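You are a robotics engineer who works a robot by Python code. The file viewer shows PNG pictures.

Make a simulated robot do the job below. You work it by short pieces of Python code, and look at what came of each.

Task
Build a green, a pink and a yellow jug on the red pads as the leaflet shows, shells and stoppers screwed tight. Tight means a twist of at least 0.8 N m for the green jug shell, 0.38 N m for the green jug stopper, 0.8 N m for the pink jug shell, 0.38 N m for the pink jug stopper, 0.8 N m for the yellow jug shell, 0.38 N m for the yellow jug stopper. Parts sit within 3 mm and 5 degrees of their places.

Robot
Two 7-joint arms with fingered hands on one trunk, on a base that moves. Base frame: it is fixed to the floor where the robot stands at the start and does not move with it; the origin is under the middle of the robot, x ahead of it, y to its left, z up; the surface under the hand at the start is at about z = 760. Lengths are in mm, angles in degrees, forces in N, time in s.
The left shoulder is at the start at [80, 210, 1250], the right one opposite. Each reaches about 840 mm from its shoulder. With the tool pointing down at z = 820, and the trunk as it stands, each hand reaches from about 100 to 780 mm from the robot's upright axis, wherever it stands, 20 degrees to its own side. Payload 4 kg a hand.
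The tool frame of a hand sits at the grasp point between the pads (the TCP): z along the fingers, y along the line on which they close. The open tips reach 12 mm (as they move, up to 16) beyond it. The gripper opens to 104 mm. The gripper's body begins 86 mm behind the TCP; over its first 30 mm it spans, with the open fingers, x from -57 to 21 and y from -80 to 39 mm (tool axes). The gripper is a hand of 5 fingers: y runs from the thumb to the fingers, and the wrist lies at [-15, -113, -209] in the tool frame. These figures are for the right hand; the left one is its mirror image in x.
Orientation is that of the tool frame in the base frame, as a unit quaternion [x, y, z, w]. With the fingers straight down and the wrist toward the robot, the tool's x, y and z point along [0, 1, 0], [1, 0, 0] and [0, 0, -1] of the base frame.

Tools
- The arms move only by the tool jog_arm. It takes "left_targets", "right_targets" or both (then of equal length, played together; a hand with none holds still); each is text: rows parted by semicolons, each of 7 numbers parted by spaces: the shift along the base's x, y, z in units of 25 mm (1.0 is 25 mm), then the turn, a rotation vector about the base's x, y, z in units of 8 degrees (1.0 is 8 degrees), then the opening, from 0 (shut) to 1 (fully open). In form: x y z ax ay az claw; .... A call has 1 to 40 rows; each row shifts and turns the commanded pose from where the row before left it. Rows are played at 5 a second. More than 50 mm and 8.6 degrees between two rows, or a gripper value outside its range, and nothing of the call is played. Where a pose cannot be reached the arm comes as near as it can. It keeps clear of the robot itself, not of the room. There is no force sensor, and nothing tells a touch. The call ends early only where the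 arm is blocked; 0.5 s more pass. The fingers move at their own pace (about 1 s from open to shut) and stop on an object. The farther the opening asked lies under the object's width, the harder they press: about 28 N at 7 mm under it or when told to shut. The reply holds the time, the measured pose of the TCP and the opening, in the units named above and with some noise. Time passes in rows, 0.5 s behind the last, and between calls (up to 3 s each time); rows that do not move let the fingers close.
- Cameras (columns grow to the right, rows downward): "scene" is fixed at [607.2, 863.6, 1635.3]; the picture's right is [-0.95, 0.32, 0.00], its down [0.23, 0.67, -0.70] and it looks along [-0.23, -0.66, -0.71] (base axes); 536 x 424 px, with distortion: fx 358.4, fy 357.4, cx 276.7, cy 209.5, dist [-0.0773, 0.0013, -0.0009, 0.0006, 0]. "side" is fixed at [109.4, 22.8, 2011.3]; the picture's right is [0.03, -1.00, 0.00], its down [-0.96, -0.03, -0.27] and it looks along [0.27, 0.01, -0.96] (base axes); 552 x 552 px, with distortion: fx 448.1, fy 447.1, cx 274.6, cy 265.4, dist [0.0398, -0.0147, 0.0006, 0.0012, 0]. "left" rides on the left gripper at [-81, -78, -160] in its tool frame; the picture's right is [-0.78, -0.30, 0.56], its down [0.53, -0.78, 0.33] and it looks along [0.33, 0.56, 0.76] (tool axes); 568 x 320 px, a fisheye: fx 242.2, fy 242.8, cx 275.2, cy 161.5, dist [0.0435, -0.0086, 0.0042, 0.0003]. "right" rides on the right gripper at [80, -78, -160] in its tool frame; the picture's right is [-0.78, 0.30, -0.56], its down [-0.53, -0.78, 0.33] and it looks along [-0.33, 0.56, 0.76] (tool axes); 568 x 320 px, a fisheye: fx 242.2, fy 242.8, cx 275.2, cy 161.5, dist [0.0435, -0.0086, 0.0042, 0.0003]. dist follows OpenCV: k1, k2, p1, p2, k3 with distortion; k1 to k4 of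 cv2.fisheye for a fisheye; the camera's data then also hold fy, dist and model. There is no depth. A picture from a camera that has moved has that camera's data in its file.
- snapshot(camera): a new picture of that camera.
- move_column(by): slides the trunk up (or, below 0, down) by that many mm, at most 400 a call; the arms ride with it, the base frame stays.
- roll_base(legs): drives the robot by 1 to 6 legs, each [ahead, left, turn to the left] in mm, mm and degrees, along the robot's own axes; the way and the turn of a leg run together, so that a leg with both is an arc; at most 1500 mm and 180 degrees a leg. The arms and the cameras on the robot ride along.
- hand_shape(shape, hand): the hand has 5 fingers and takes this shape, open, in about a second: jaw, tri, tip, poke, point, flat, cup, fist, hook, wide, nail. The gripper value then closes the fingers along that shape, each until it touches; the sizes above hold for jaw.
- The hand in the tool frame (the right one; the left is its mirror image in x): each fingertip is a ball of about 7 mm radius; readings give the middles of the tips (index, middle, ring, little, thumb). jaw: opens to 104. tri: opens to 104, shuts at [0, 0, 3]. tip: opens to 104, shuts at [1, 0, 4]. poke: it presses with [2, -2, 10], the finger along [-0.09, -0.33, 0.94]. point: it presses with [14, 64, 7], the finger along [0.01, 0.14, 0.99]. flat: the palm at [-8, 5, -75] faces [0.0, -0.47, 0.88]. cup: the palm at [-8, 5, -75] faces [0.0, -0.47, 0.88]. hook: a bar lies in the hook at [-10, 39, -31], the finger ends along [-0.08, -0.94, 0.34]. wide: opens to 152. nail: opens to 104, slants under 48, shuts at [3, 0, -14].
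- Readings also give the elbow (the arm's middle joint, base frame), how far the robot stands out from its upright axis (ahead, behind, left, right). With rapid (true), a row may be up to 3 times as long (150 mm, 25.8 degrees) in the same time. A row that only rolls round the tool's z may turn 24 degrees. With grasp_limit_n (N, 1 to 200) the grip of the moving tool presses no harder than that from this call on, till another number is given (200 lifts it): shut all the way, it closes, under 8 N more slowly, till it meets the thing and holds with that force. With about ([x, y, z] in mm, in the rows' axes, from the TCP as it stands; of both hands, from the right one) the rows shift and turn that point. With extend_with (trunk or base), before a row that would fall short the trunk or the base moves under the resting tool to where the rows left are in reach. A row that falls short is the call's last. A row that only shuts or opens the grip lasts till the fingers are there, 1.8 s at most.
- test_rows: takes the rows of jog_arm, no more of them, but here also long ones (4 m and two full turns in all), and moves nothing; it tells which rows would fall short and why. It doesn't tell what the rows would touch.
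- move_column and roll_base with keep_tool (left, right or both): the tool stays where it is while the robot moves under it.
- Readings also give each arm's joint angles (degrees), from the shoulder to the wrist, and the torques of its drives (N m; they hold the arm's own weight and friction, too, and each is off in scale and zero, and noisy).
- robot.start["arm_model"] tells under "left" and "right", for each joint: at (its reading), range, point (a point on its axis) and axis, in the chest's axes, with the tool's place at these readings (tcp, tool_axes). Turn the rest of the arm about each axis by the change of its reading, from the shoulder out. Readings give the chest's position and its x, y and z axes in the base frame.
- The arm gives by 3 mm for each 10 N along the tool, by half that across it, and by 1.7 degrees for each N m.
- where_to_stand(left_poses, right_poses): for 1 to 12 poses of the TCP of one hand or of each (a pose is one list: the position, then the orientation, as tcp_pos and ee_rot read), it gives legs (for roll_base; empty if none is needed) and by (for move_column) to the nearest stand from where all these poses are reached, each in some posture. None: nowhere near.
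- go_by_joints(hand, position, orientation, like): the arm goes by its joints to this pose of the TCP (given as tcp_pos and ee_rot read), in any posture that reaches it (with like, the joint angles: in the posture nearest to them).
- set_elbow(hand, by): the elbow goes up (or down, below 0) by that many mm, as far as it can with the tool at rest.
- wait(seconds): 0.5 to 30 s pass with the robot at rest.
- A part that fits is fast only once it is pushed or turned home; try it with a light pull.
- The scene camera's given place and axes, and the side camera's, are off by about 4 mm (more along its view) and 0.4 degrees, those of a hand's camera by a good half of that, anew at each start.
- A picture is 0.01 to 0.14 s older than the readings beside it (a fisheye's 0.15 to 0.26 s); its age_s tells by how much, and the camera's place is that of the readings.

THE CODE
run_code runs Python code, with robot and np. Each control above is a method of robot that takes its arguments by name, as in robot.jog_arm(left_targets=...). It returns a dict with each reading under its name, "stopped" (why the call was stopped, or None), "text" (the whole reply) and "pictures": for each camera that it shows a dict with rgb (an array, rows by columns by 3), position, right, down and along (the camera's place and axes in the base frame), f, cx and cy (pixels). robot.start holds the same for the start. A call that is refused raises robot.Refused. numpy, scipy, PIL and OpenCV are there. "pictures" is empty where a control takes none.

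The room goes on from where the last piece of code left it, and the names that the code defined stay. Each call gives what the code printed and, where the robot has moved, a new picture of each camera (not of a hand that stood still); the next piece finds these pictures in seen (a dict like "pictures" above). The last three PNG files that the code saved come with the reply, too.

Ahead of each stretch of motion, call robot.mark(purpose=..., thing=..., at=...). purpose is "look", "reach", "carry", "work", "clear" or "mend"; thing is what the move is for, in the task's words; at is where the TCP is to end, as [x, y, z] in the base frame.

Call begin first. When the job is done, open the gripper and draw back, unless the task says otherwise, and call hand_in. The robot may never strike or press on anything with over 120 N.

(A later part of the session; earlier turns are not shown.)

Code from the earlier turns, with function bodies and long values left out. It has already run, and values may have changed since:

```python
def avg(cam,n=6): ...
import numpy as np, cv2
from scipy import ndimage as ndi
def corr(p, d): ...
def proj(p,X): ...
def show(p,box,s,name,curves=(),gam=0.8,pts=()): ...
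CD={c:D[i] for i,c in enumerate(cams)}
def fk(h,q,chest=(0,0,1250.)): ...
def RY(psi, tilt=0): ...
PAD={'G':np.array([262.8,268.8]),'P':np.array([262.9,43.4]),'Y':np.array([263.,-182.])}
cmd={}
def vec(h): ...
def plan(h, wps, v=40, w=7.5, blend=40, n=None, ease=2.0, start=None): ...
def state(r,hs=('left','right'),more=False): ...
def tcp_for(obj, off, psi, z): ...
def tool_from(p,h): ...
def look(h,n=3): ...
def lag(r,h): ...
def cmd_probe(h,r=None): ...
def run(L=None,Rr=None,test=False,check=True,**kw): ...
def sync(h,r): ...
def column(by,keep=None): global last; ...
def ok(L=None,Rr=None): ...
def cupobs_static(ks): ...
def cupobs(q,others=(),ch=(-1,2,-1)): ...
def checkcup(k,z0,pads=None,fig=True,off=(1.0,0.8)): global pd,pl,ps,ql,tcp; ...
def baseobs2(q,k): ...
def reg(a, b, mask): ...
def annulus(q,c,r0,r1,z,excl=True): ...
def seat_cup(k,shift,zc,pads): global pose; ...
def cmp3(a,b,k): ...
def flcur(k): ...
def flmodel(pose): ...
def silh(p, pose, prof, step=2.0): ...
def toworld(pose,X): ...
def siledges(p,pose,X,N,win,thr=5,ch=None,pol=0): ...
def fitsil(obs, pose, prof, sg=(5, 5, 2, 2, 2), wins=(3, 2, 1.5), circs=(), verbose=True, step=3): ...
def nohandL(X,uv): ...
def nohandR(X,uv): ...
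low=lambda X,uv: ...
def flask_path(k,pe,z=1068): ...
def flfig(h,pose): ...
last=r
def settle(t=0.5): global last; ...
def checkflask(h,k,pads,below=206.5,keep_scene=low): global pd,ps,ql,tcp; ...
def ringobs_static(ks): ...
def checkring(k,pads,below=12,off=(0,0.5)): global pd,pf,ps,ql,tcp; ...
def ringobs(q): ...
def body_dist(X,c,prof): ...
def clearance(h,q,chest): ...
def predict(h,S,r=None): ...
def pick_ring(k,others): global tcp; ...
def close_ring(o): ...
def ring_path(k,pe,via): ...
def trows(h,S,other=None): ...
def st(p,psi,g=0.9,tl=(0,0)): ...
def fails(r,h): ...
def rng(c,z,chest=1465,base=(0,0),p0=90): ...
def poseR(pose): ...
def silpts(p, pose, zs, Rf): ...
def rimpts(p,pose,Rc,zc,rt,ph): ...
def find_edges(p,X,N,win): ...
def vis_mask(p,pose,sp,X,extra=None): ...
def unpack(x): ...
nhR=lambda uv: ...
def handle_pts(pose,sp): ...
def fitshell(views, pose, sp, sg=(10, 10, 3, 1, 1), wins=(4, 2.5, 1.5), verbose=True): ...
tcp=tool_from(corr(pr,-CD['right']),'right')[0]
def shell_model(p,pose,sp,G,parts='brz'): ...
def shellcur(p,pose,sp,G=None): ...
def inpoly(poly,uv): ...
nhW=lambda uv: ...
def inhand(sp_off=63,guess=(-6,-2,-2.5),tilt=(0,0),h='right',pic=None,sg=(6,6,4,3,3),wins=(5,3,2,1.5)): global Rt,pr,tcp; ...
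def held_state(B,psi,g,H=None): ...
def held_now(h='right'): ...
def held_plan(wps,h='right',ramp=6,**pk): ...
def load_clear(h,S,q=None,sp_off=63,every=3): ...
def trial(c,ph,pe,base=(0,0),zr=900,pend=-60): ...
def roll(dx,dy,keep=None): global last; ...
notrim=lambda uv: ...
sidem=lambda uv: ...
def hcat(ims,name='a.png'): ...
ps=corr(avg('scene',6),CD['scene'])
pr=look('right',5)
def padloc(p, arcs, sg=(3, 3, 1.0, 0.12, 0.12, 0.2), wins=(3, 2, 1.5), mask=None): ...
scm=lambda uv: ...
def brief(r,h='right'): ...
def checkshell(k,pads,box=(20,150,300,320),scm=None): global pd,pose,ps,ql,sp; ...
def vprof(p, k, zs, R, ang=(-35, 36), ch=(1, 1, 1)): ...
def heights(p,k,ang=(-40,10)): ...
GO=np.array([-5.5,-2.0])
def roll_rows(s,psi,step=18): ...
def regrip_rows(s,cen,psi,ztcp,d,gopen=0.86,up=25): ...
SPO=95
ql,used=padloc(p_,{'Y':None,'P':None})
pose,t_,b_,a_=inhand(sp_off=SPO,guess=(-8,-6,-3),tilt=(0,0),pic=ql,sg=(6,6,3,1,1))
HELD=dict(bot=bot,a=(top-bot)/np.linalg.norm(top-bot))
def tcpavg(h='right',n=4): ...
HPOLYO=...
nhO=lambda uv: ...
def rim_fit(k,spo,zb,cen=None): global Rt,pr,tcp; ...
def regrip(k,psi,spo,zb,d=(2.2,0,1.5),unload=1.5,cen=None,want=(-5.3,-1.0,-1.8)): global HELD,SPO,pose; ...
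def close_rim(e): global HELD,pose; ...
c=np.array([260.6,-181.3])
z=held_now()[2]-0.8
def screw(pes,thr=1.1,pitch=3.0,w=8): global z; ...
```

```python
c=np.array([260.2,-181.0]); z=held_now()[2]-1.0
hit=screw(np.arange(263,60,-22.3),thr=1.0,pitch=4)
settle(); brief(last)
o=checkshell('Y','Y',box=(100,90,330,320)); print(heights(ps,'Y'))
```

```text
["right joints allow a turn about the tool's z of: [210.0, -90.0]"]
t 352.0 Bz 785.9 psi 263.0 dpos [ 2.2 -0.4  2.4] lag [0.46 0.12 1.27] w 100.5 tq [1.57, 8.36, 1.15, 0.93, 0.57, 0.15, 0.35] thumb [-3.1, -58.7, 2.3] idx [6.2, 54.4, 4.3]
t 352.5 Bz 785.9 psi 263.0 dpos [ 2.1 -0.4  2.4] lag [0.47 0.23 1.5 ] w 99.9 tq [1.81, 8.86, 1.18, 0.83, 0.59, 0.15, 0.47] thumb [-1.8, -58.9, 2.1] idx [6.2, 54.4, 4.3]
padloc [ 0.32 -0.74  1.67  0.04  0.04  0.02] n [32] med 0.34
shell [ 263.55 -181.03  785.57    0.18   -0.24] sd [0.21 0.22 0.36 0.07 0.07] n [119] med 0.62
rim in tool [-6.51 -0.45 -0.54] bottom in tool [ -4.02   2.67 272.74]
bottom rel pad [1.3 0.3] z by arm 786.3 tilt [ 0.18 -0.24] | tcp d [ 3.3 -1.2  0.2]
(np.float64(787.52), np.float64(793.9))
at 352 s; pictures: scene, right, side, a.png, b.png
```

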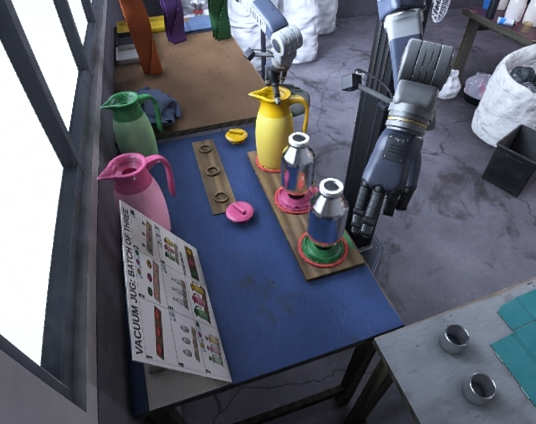

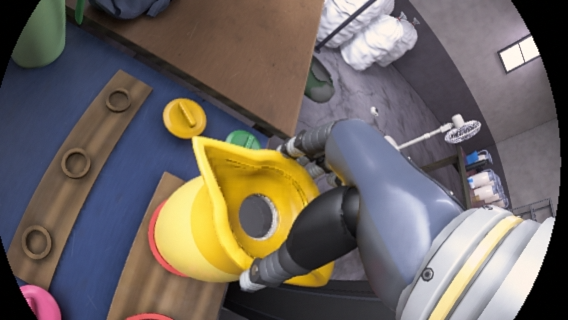

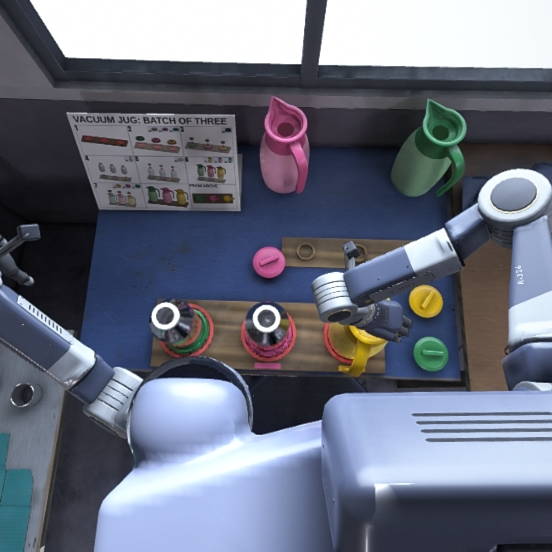

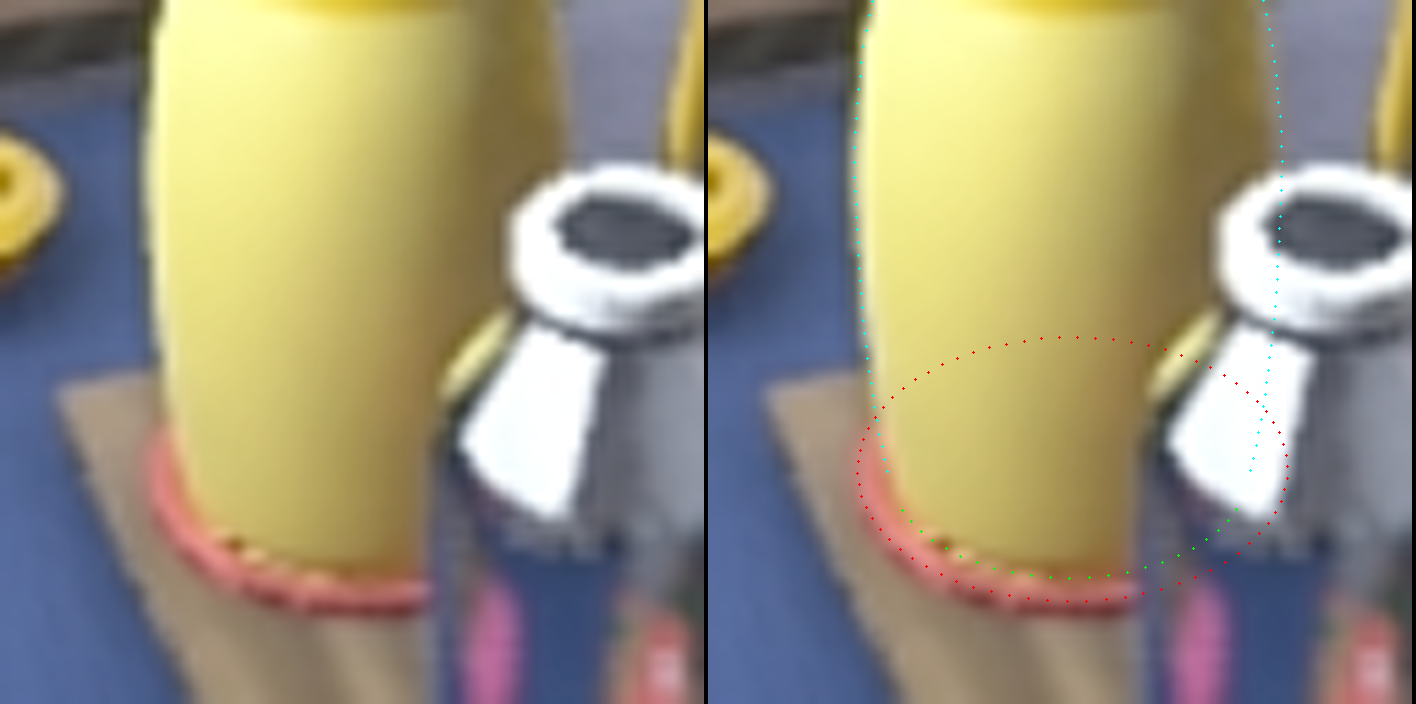

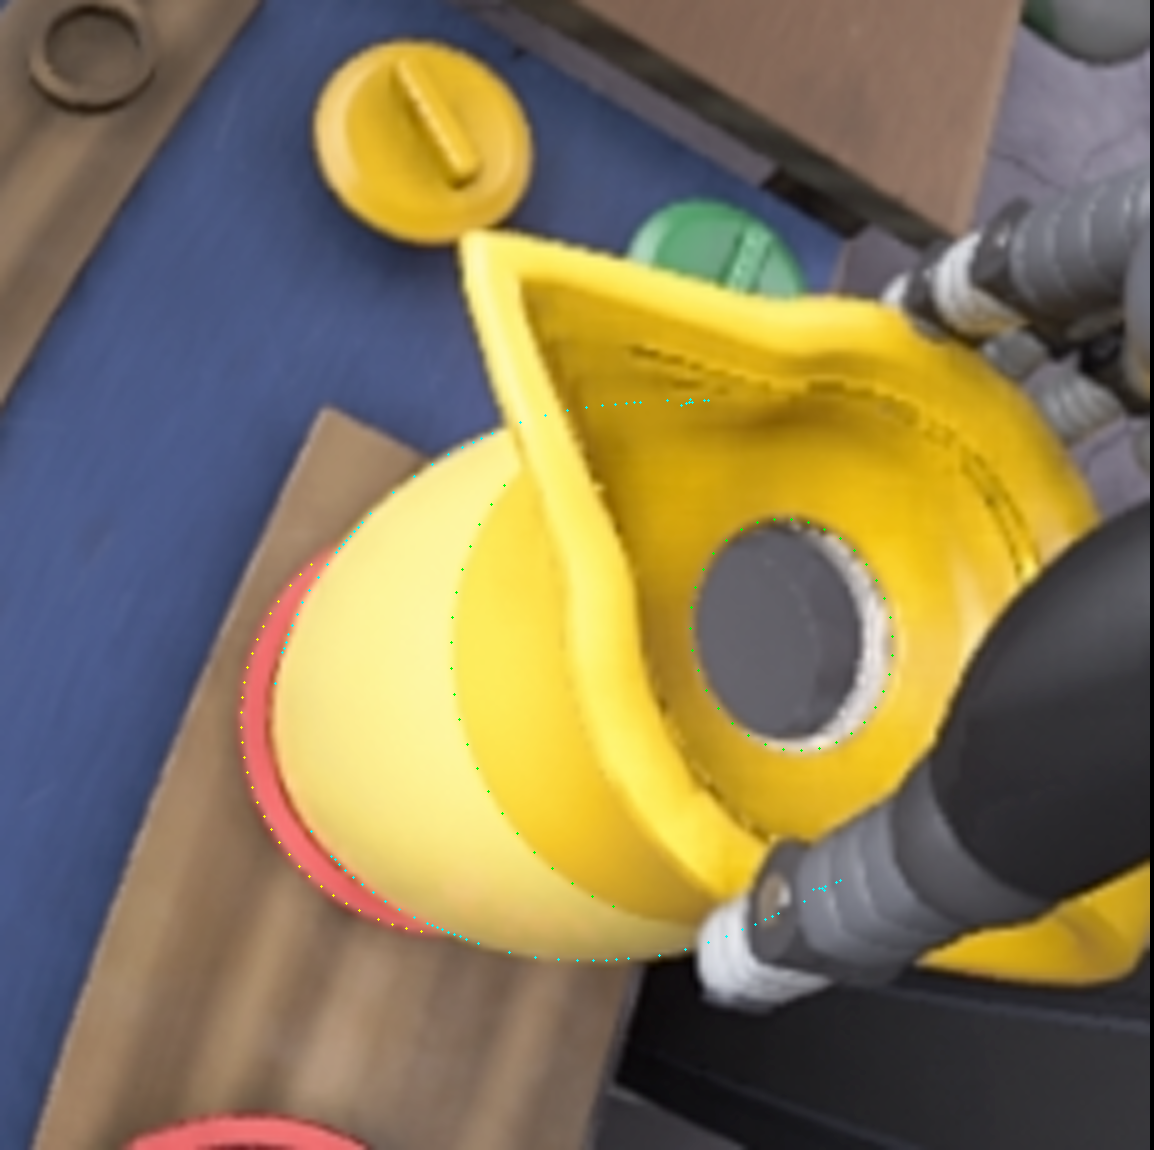

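```python
def torque(r,h='right',base=0.15):
    P_,R_,pts,ax=fk(h,np.array(r[h+'_joint angles']),np.zeros(3))
    return (lag(r,h)[2]-base)/1.7, r[h+'_joint torques'][6]/abs(ax[6][2])
def spout_px(p):
    return p
for i in range(5):
    r=run(None,held_plan([((c[0],c[1],z),cmd['right']['psi']-4)],w=2.5,ramp=2,ease=.2),quiet=True); brief(r); T=torque(r); print('  torque',np.round(T,2))
    if T[0]>1.25: break
pr=look('right',4); hcat([show(q_,(150,110,350,310),4,None,[],0.9) for q_ in (ql,pr)])
```

```text
["right joints allow a turn about the tool's z of: [200.0, -100.0]"]
t 353.3 Bz 785.9 psi 259.0 dpos [1.4 1.  3.7] lag [0.26 0.36 1.83] w 100.3 tq [1.42, 8.51, 1.61, 0.55, 0.27, 0.18, 0.62] thumb [0.3, -58.6, 2.1] idx [4.8, 54.4, 3.9]
  torque [0.99 0.77]
["right joints allow a turn about the tool's z of: [200.0, -100.0]"]
t 354.0 Bz 785.9 psi 255.0 dpos [1.  1.  3.8] lag [0.13 0.15 1.79] w 100.3 tq [1.76, 9.32, 1.6, 0.65, 0.1, -0.08, 0.43] thumb [0.2, -60.7, 1.5] idx [4.8, 54.4, 3.9]
  torque [0.96 0.53]
["right joints allow a turn about the tool's z of: [190.0, -110.0]"]
t 354.9 Bz 785.9 psi 251.0 dpos [ 2.6 -0.4  2.4] lag [0.49 0.22 1.17] w 100.0 tq [1.8, 8.79, 1.52, 0.55, 0.16, 0.51, 0.35] thumb [0.2, -60.7, 1.5] idx [5.1, 52.8, 4.6]
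  torque [0.6  0.43]
["right joints allow a turn about the tool's z of: [190.0, -110.0]"]
t 355.6 Bz 785.9 psi 247.0 dpos [3.3 0.4 1.8] lag [0.23 0.03 1.91] w 100.1 tq [1.96, 8.6, 1.26, 0.77, 0.26, 0.44, 0.63] thumb [-3.9, -60.0, 1.3] idx [6.1, 52.6, 3.6]
  torque [1.03 0.78]
["right joints allow a turn about the tool's z of: [190.0, -110.0]"]
t 356.5 Bz 785.9 psi 243.0 dpos [3.  0.4 1.9] lag [0.4  0.23 1.71] w 99.9 tq [1.93, 8.84, 1.71, 0.69, 0.25, 0.22, 0.61] thumb [-1.3, -58.7, 2.1] idx [5.2, 54.5, 4.0]
  torque [0.92 0.75]
at 356 s; pictures: scene, right, side, a.png
```

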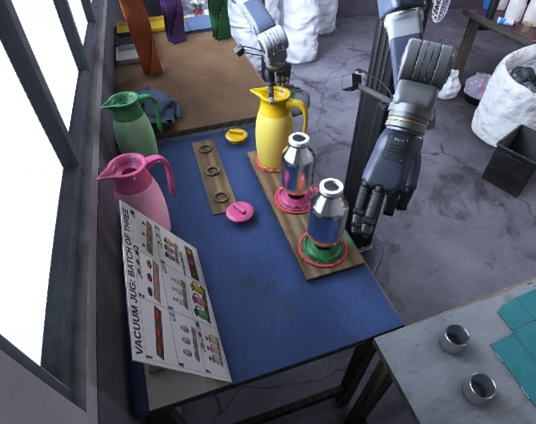

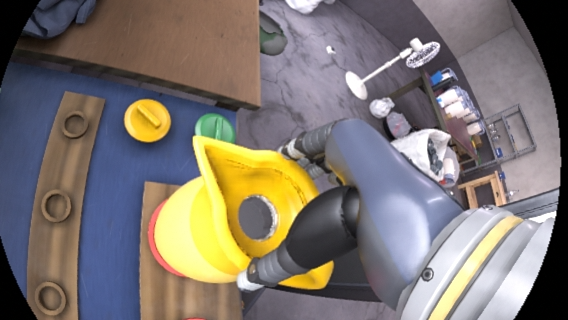

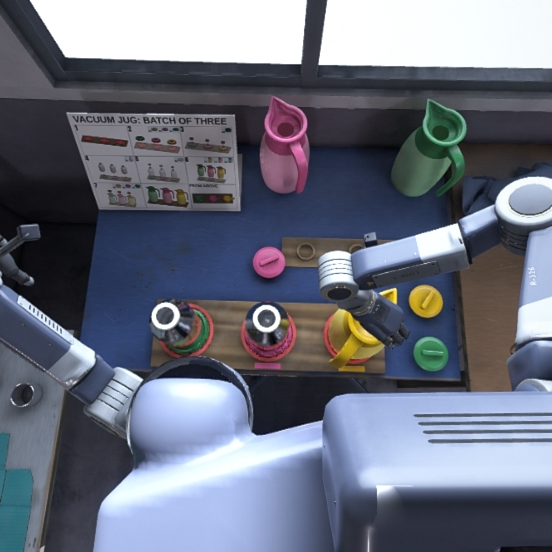

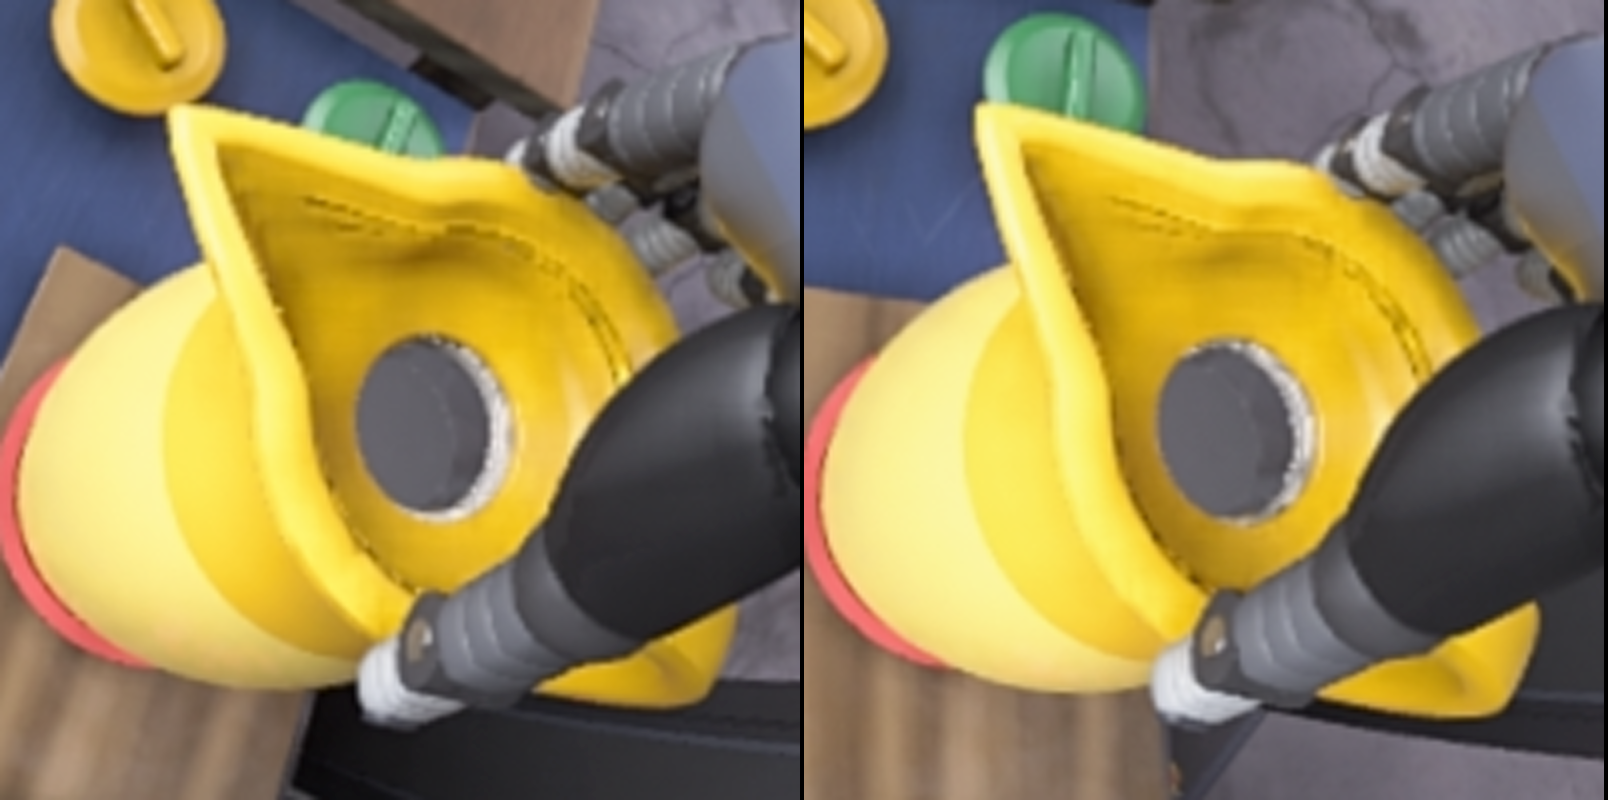

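```python
prs=[pr]
for i in range(6):
    r=run(None,held_plan([((c[0],c[1],z-0.1*i),cmd['right']['psi']-7)],w=3.5,ramp=2,ease=.2),quiet=True); brief(r); T=torque(r); print('  torque',np.round(T,2))
    if T[0]>1.35: break
z-=0.1*i
pr=look('right',4); hcat([show(q_,(150,110,350,310),4,None,[],0.9) for q_ in (prs[0],pr)])
```

```text
["right joints allow a turn about the tool's z of: [180.0, -120.0]"]
t 357.3 Bz 785.9 psi 236.0 dpos [3.6 1.4 1.6] lag [0.24 0.04 2.31] w 99.9 tq [2.25, 8.5, 1.23, 0.29, 0.53, 0.32, 0.73] thumb [-2.9, -59.9, 1.0] idx [5.2, 54.5, 4.0]
  torque [1.27 0.9 ]
["right joints allow a turn about the tool's z of: [170.0, -130.0]"]
t 358.4 Bz 785.8 psi 229.0 dpos [0.8 1.5 2.7] lag [ 0.21 -0.06  1.48] w 100.4 tq [2.21, 8.79, 1.23, 0.45, 0.05, 0.35, 0.44] thumb [1.5, -60.0, 2.2] idx [3.8, 53.6, 4.1]
  torque [0.78 0.54]
["right joints allow a turn about the tool's z of: [160.0, -130.0]"]
t 359.3 Bz 785.7 psi 222.0 dpos [2.4 0.2 2.4] lag [ 0.43 -0.14  1.59] w 100.8 tq [1.18, 8.62, 2.15, 0.47, 0.24, 0.12, 0.47] thumb [-3.5, -60.1, 1.2] idx [5.2, 52.5, 4.6]
  torque [0.85 0.58]
["right joints allow a turn about the tool's z of: [160.0, -140.0]"]
t 360.3 Bz 785.6 psi 215.0 dpos [ 1.6 -0.2  2.7] lag [ 0.23 -0.05  1.77] w 100.1 tq [1.17, 8.77, 1.5, 0.14, 0.07, 0.12, 0.53] thumb [-4.3, -59.9, 0.5] idx [4.8, 52.8, 5.8]
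  torque [0.95 0.66]
["right joints allow a turn about the tool's z of: [150.0, -150.0]"]
t 361.3 Bz 785.5 psi 208.0 dpos [1.9 0.5 2.4] lag [ 0.18 -0.14  1.84] w 101.7 tq [1.95, 8.66, 1.67, -0.04, -0.2, -0.18, 0.58] thumb [-1.9, -60.3, 1.3] idx [5.1, 53.7, 3.3]
  torque [1.   0.72]
["right joints allow a turn about the tool's z of: [140.0, -150.0]"]
t 362.4 Bz 785.4 psi 201.0 dpos [1.  0.7 2.5] lag [ 0.25 -0.05  2.26] w 100.0 tq [1.37, 9.12, 2.51, -0.03, -0.23, -0.78, 0.63] thumb [-5.4, -60.0, 1.2] idx [5.2, 52.7, 4.2]
  torque [1.24 0.78]
at 362 s; pictures: scene, right, side, a.png
```

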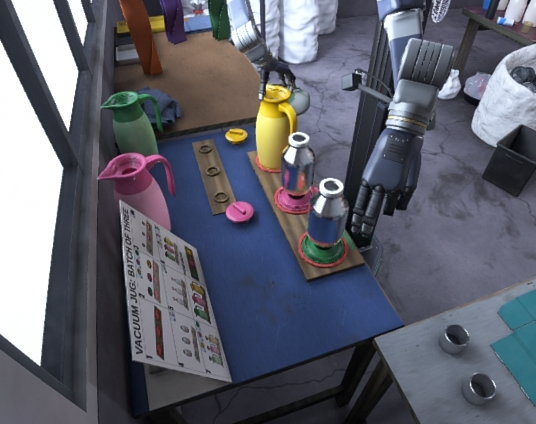

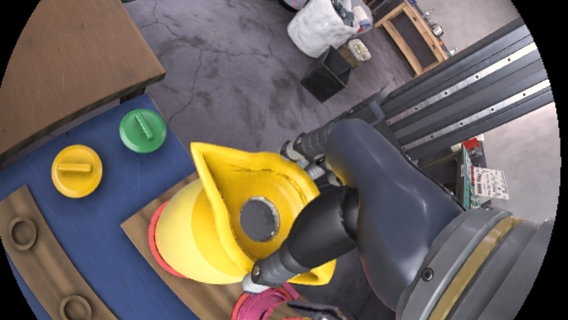

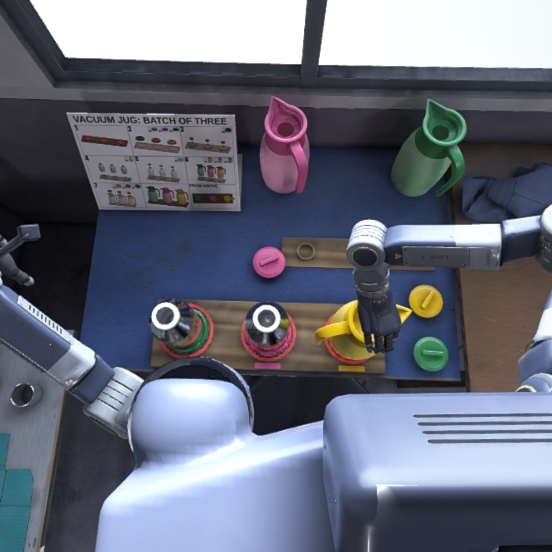

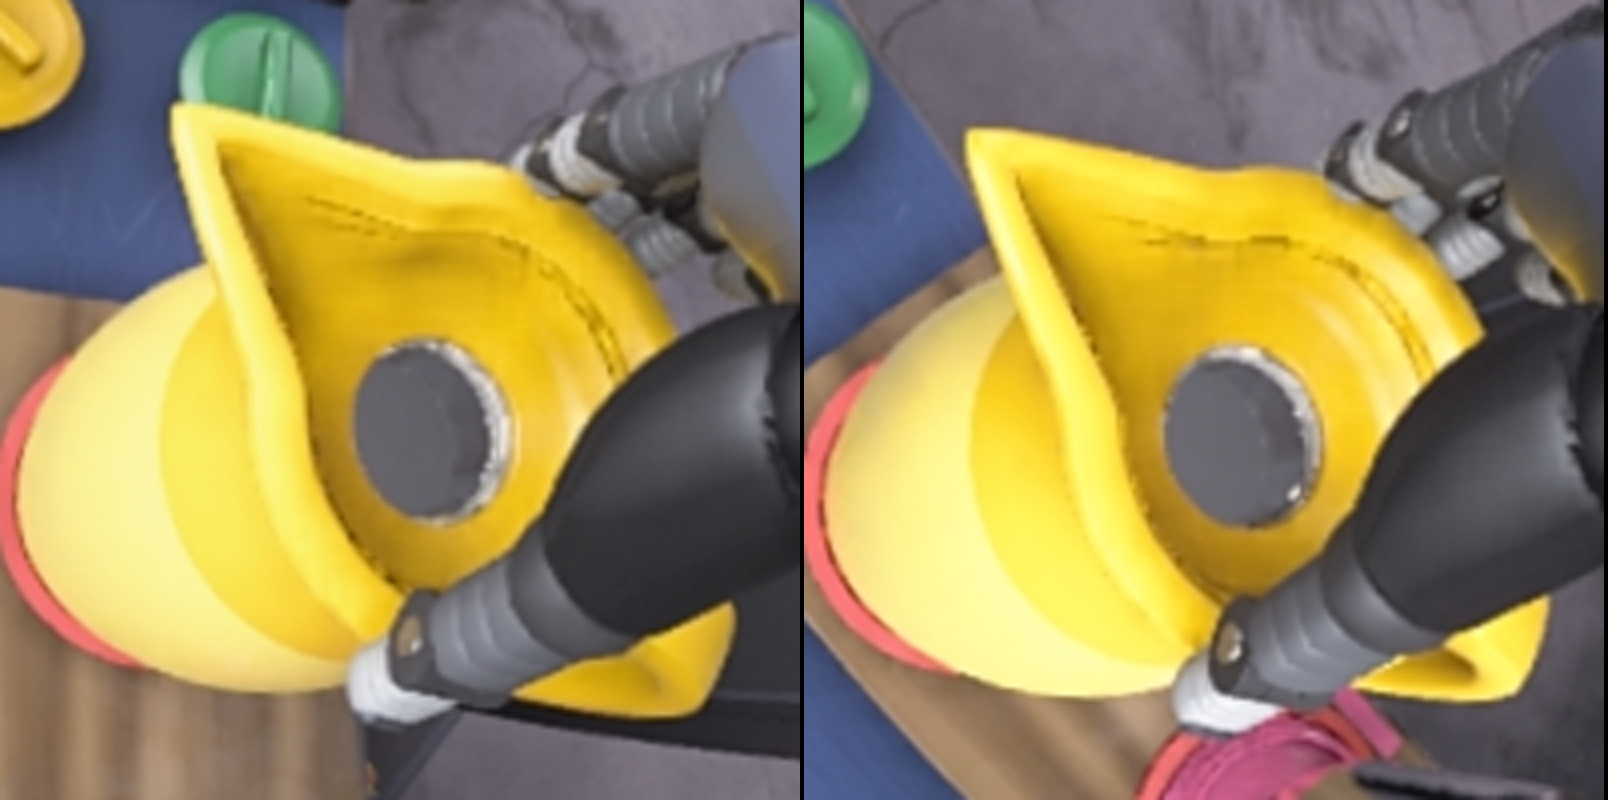

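```python
prs=[pr]
for i in range(6):
    r=run(None,held_plan([((c[0],c[1],z),cmd['right']['psi']-8)],w=4,ramp=2,ease=.2),quiet=True); brief(r); T=torque(r); print('  torque',np.round(T,2))
    if T[0]>1.6 or (T[1]>1.1 and T[0]>1.3): break
pr=look('right',4); hcat([show(q_,(150,110,350,310),4,None,[],0.9) for q_ in (prs[0],pr)])
```

```text
["right joints allow a turn about the tool's z of: [140.0, -160.0]"]
t 363.4 Bz 785.4 psi 193.0 dpos [1.3 0.7 2.6] lag [ 0.28 -0.21  3.26] w 100.0 tq [1.9, 9.15, 3.08, -0.19, 0.22, -0.85, 0.97] thumb [-6.9, -60.2, 1.7] idx [5.8, 52.3, 3.6]
  torque [1.83 1.2 ]
at 363 s; pictures: scene, right, side, a.png
```

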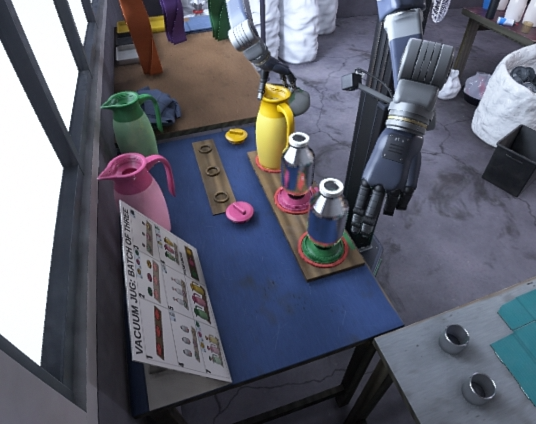

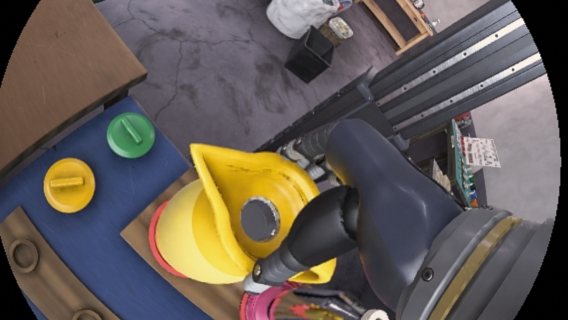

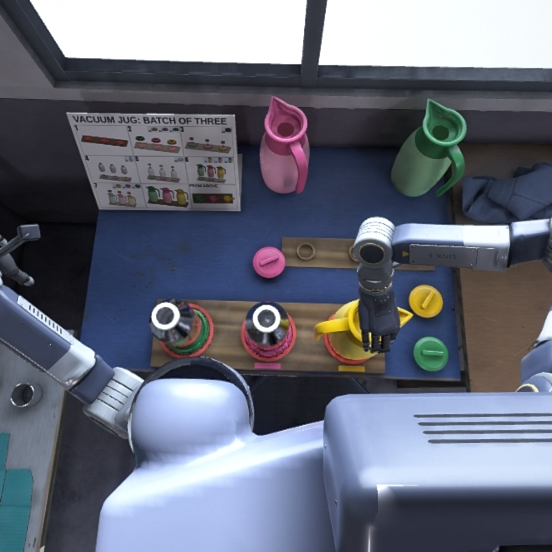

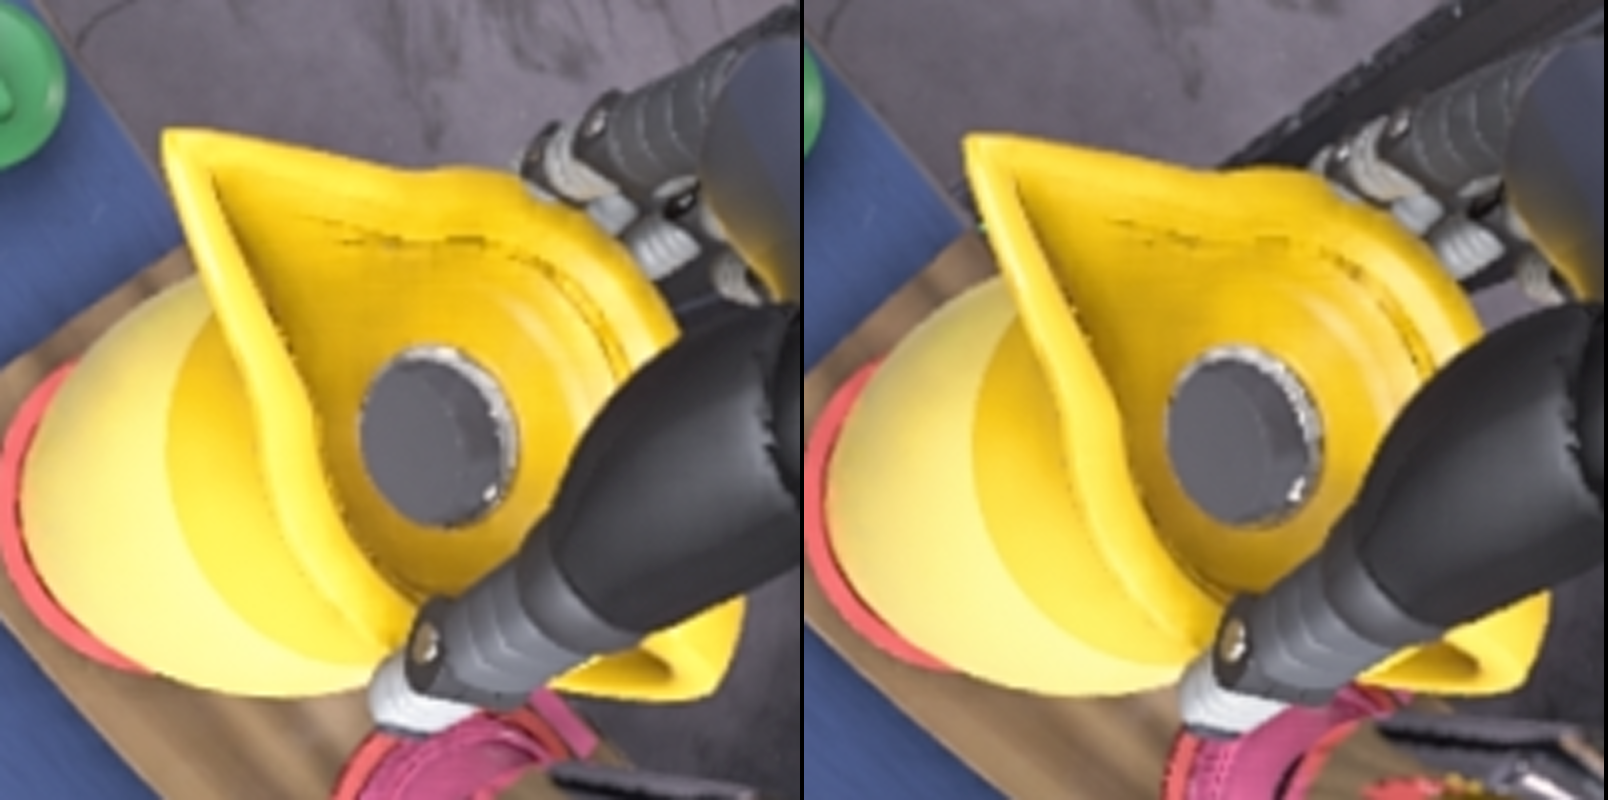

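```python
def spout_angle(p,sp0,k):
    t_,R_=tool_from(corr(p,-CD['right']),'right')[:2]
    g=HELD['bot']+273.3*HELD['a']; top=t_+R_@g; ax=R_@HELD['a']
    po_,E=fitshell([(p,'h',nhW,.4)],np.r_[top-[0,0,273.3],0,0],sp0,sg=(10,10,.1,.01,.01),wins=(4,2),verbose=False)
    a_=np.arange(sp0-35,sp0+35,.25); out=[]
    for R in (68,74,80):
        X=np.c_[po_[0]+R*np.cos(np.radians(a_)),po_[1]+R*np.sin(np.radians(a_)),0*a_+po_[2]+275]; uv=proj(p,X)
        v=np.stack([ndi.map_coordinates(p['rgb'][...,j].astype(float),[uv[:,1],uv[:,0]],order=1) for j in range(3)],1); v=v/(v.sum(1,keepdims=True)+1)
        ref={'Y':(v[:,0]+v[:,1]-2*v[:,2])>.35,'P':(v[:,0]+.3*v[:,2]-1.5*v[:,1])>.15,'G':(v[:,1]-v[:,0])>.08}[k]
        lab,n=ndi.label(ref); j=lab[len(a_)//2] or (np.bincount(lab)[1:].argmax()+1); out.append(a_[lab==j].mean())
    return np.round(out,1)
print('201:',spout_angle(prs[0],201+76,'Y'),' 193:',spout_angle(pr,193+78,'Y'))
r=run(None,held_plan([((c[0],c[1],z),cmd['right']['psi']-6)],w=3,ramp=2,ease=.2),quiet=True); brief(r); print('  torque',np.round(torque(r),2))
pr2_=look('right',4); print('187:',spout_angle(pr2_,187+81,'Y'))
hcat([show(q_,(150,110,350,310),4,None,[],0.9) for q_ in (pr,pr2_)])
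```

```text
201: [284.5 284.9 285. ]  193: [278.6 278.9 279. ]
["right joints allow a turn about the tool's z of: [130.0, -170.0]"]
t 364.3 Bz 785.4 psi 187.0 dpos [0.9 0.8 2.1] lag [ 0.13 -0.23  3.3 ] w 100.7 tq [2.47, 7.95, 2.4, 0.25, 0.13, -0.76, 1.06] thumb [-6.0, -59.1, 0.7] idx [7.3, 54.7, 4.2]
  torque [1.85 1.31]
187: [281.6 274.2 275.6]
at 364 s; pictures: scene, right, side, a.png
```

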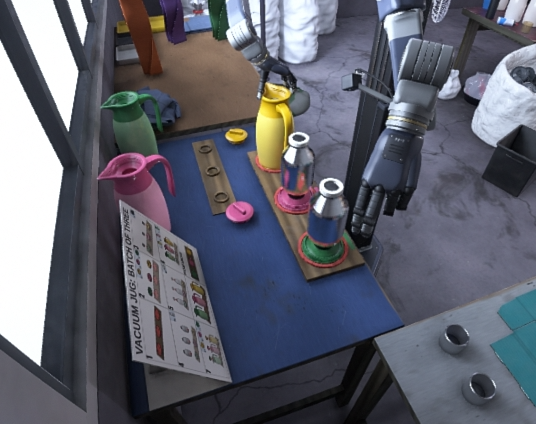

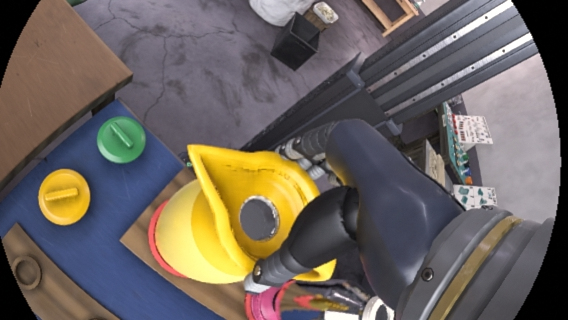

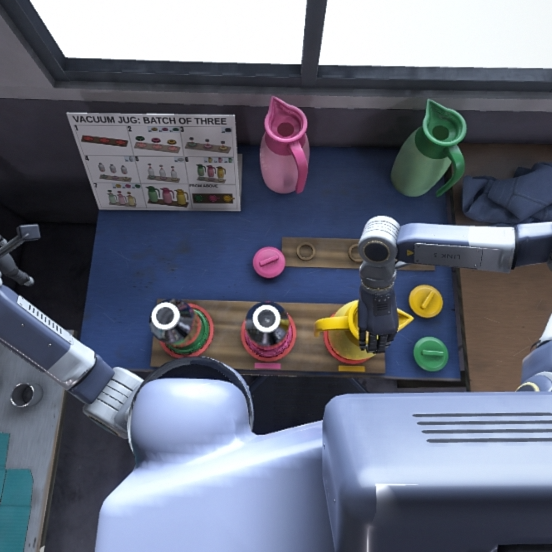

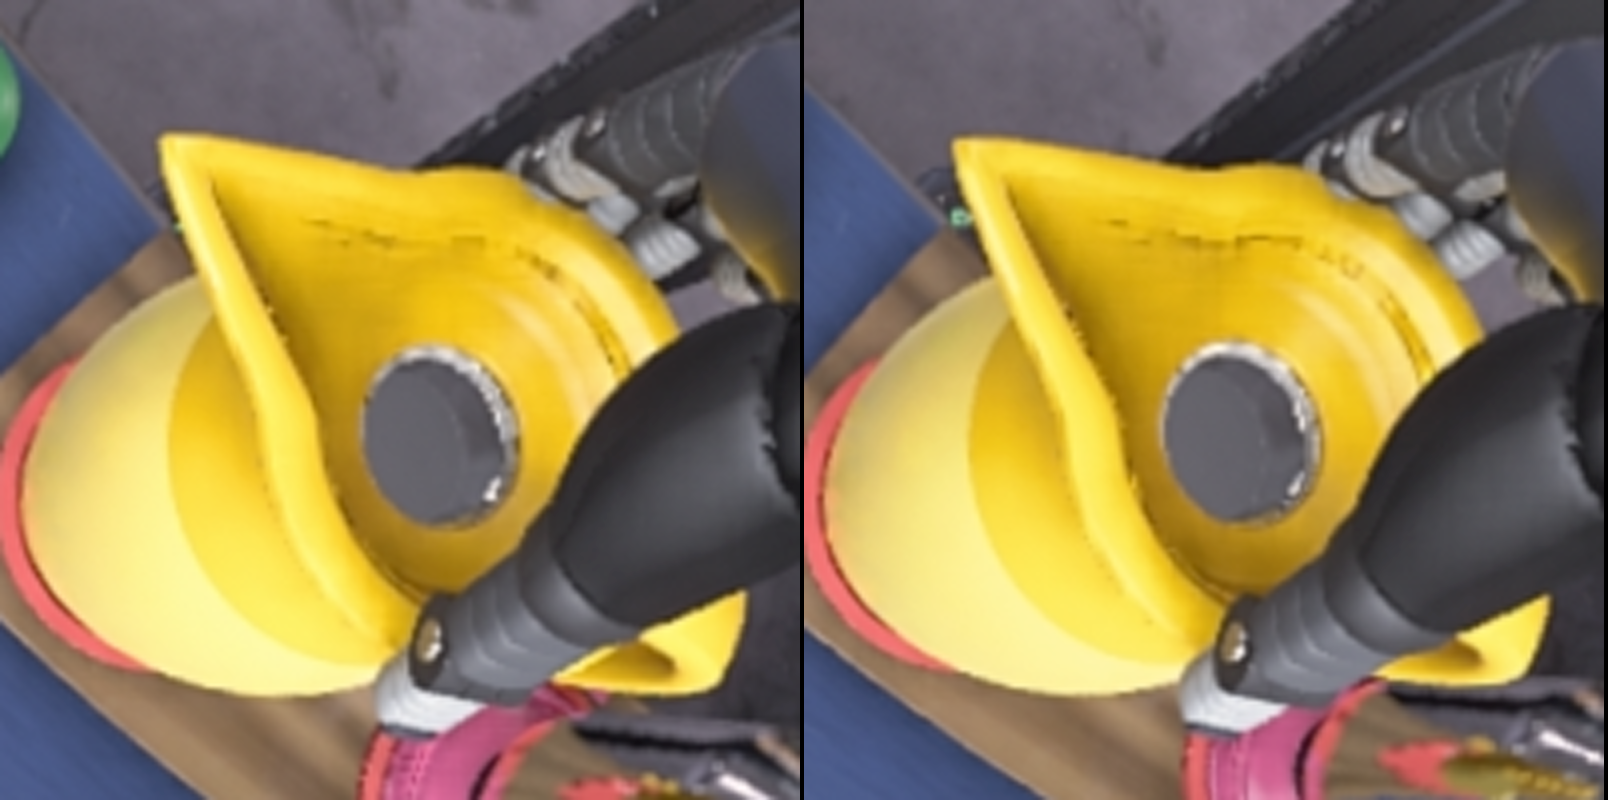

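```python
for i in range(2):
    r=run(None,held_plan([((c[0],c[1],z),cmd['right']['psi']-7)],w=3.5,ramp=2,ease=.2),quiet=True); brief(r); T=torque(r); print('  torque',np.round(T,2))
    pr3=look('right',4); print(cmd['right']['psi'],spout_angle(pr3,272,'Y'))
    if T[0]>2.3: break
ps=corr(avg('scene',8),CD['scene']); print(heights(ps,'Y'))
hcat([show(q_,(150,110,350,310),4,None,[],0.9) for q_ in (pr2_,pr3)])
```

```text
["right joints allow a turn about the tool's z of: [120.0, -180.0]"]
t 365.2 Bz 785.4 psi 180.0 dpos [ 1.1 -1.4  2. ] lag [ 0.21 -0.47  4.3 ] w 98.1 tq [3.23, 9.16, 2.28, 0.52, 0.65, -0.53, 1.44] thumb [-11.7, -57.6, 0.7] idx [7.5, 52.7, 4.9]
  torque [2.44 1.78]
180.0 [271.1 274.  273.2]
(np.float64(787.86), np.float64(793.67))
at 365 s; pictures: scene, right, side, a.png
```

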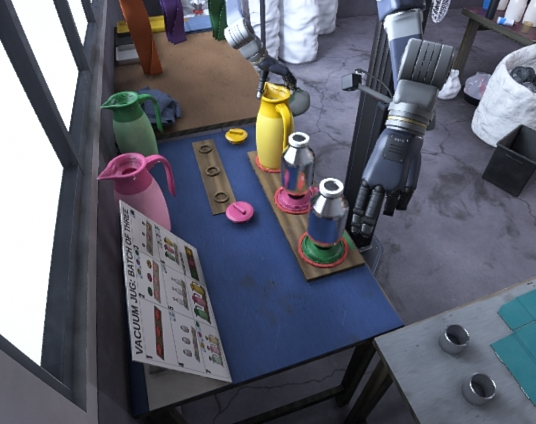

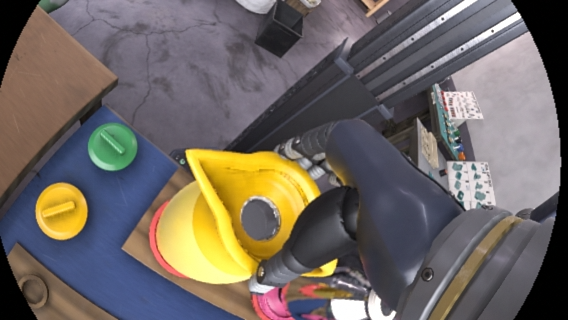

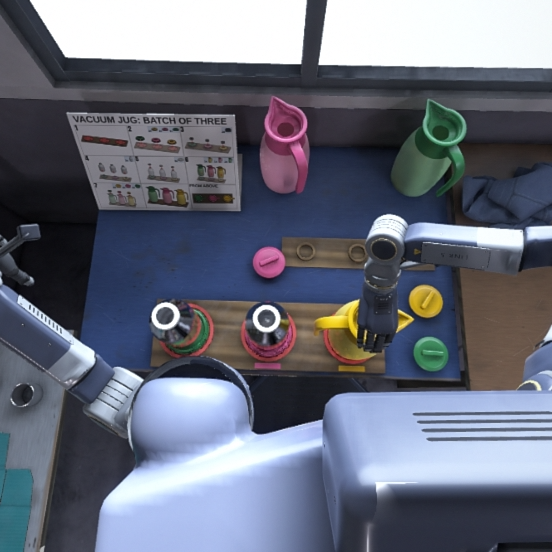

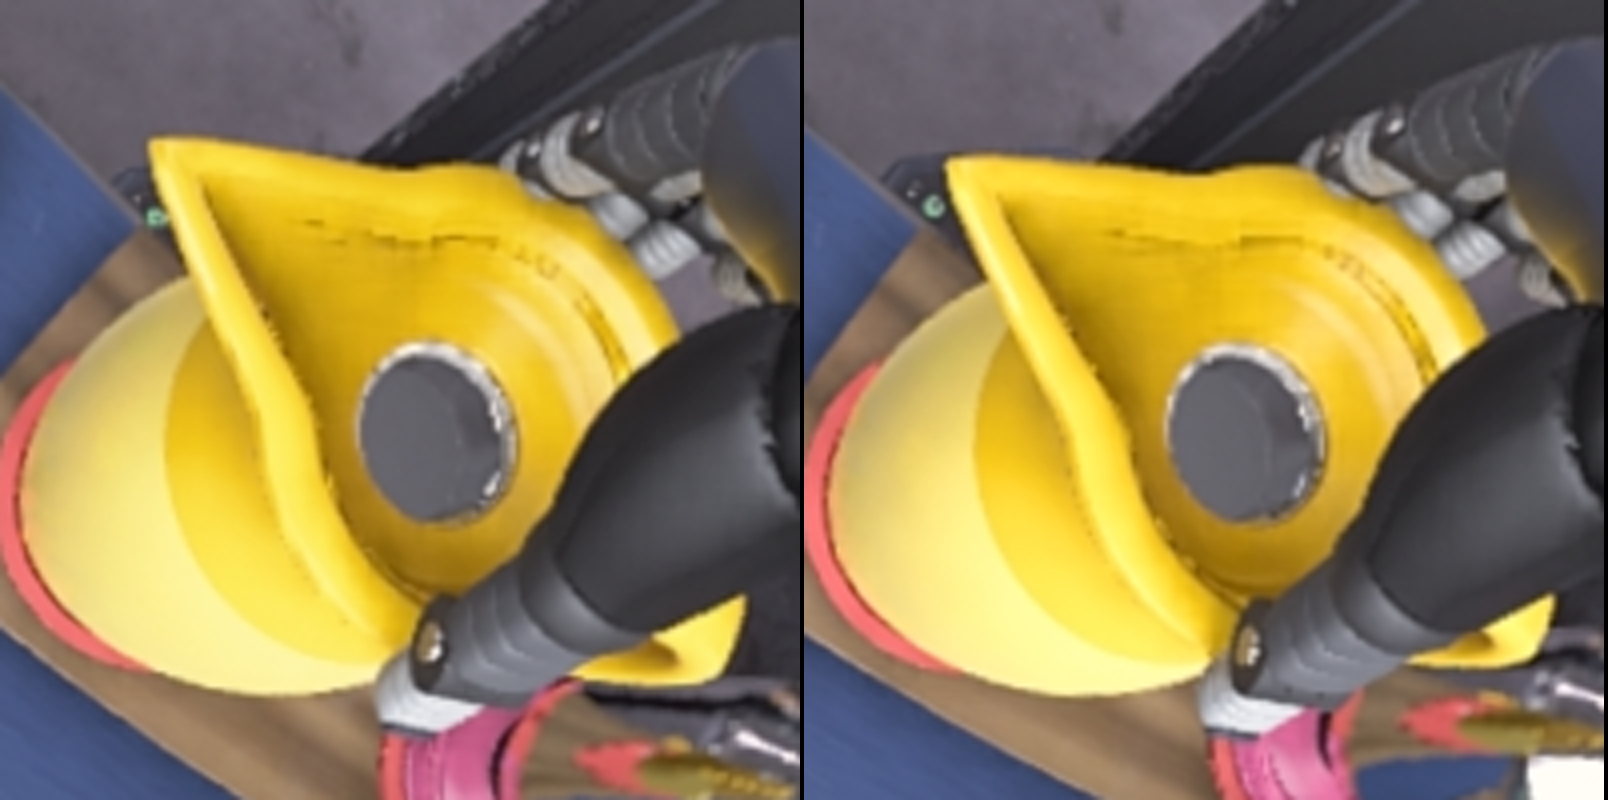

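```python
robot.mark(purpose='carry',thing='yellow jug, handle to the right as in the leaflet',at=[262.,-181.,1058.])
s=held_state(np.r_[c,z+1.2],186,.55); s1=s.copy(); s1[4]=0.81
t=tcp_for((262.6,-181.3),GO,163,787.3+273.3-3.2)-[1.8,0,1.2]
A=plan('right',[(t,163,0.81,(0,0))],w=8,ease=.3,start=s1)
r=run(None,np.r_[[s],[s1],A],quiet=True); settle(); state(last,['right']); SPO=110
pose,t_=rim_fit('Y',SPO,787.3); e=t_-[-5.0,-1.0,-3.2]; print(e)
if np.abs(e).max()<6: close_rim(e)
```

```text
["right joints allow a turn about the tool's z of: [100.0, -190.0]"]
right t 368.4 pos [ 261.3 -187.2 1055.3] cmd [ 257.28 -185.97 1056.2 ] dpos [ 4.02 -1.23 -0.9 ] psi 163.0 drot [0.02 0.16 0.33] w 124.0 elb [300.0, -485.0, 1349.5]
shell [ 263.22 -179.68  787.79   -0.53    0.11] sd [0.23 0.25 0.33 0.08 0.09] n [109] med 0.76
rim in tool [-10.7   0.7  -6.4]
[-5.66  1.67 -3.16]
["right joints allow a turn about the tool's z of: [100.0, -200.0]"]
shell [ 262.29 -179.49  788.71   -0.53    0.26] sd [0.24 0.24 0.45 0.08 0.08] n [95] med 0.70
rim in tool [-5.04 -0.97 -2.45] bottom in tool [ -2.6    0.77 270.83]
t 370.3 Bz 788.5 psi 163.0 dpos [ 4.  -2.4 -0.5] lag [-0.14 -0.39  0.49] w 99.5 tq [0.5, 7.97, 3.31, 2.53, 1.1, 0.11, 0.03] thumb [0.1, -59.3, 1.6] idx [6.2, 53.9, 4.6]
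held [ 257.36 -177.36  788.53] tcp-cmd [ 3.83 -1.48  0.19]
at 370 s; pictures: scene, right, side, a.png
```

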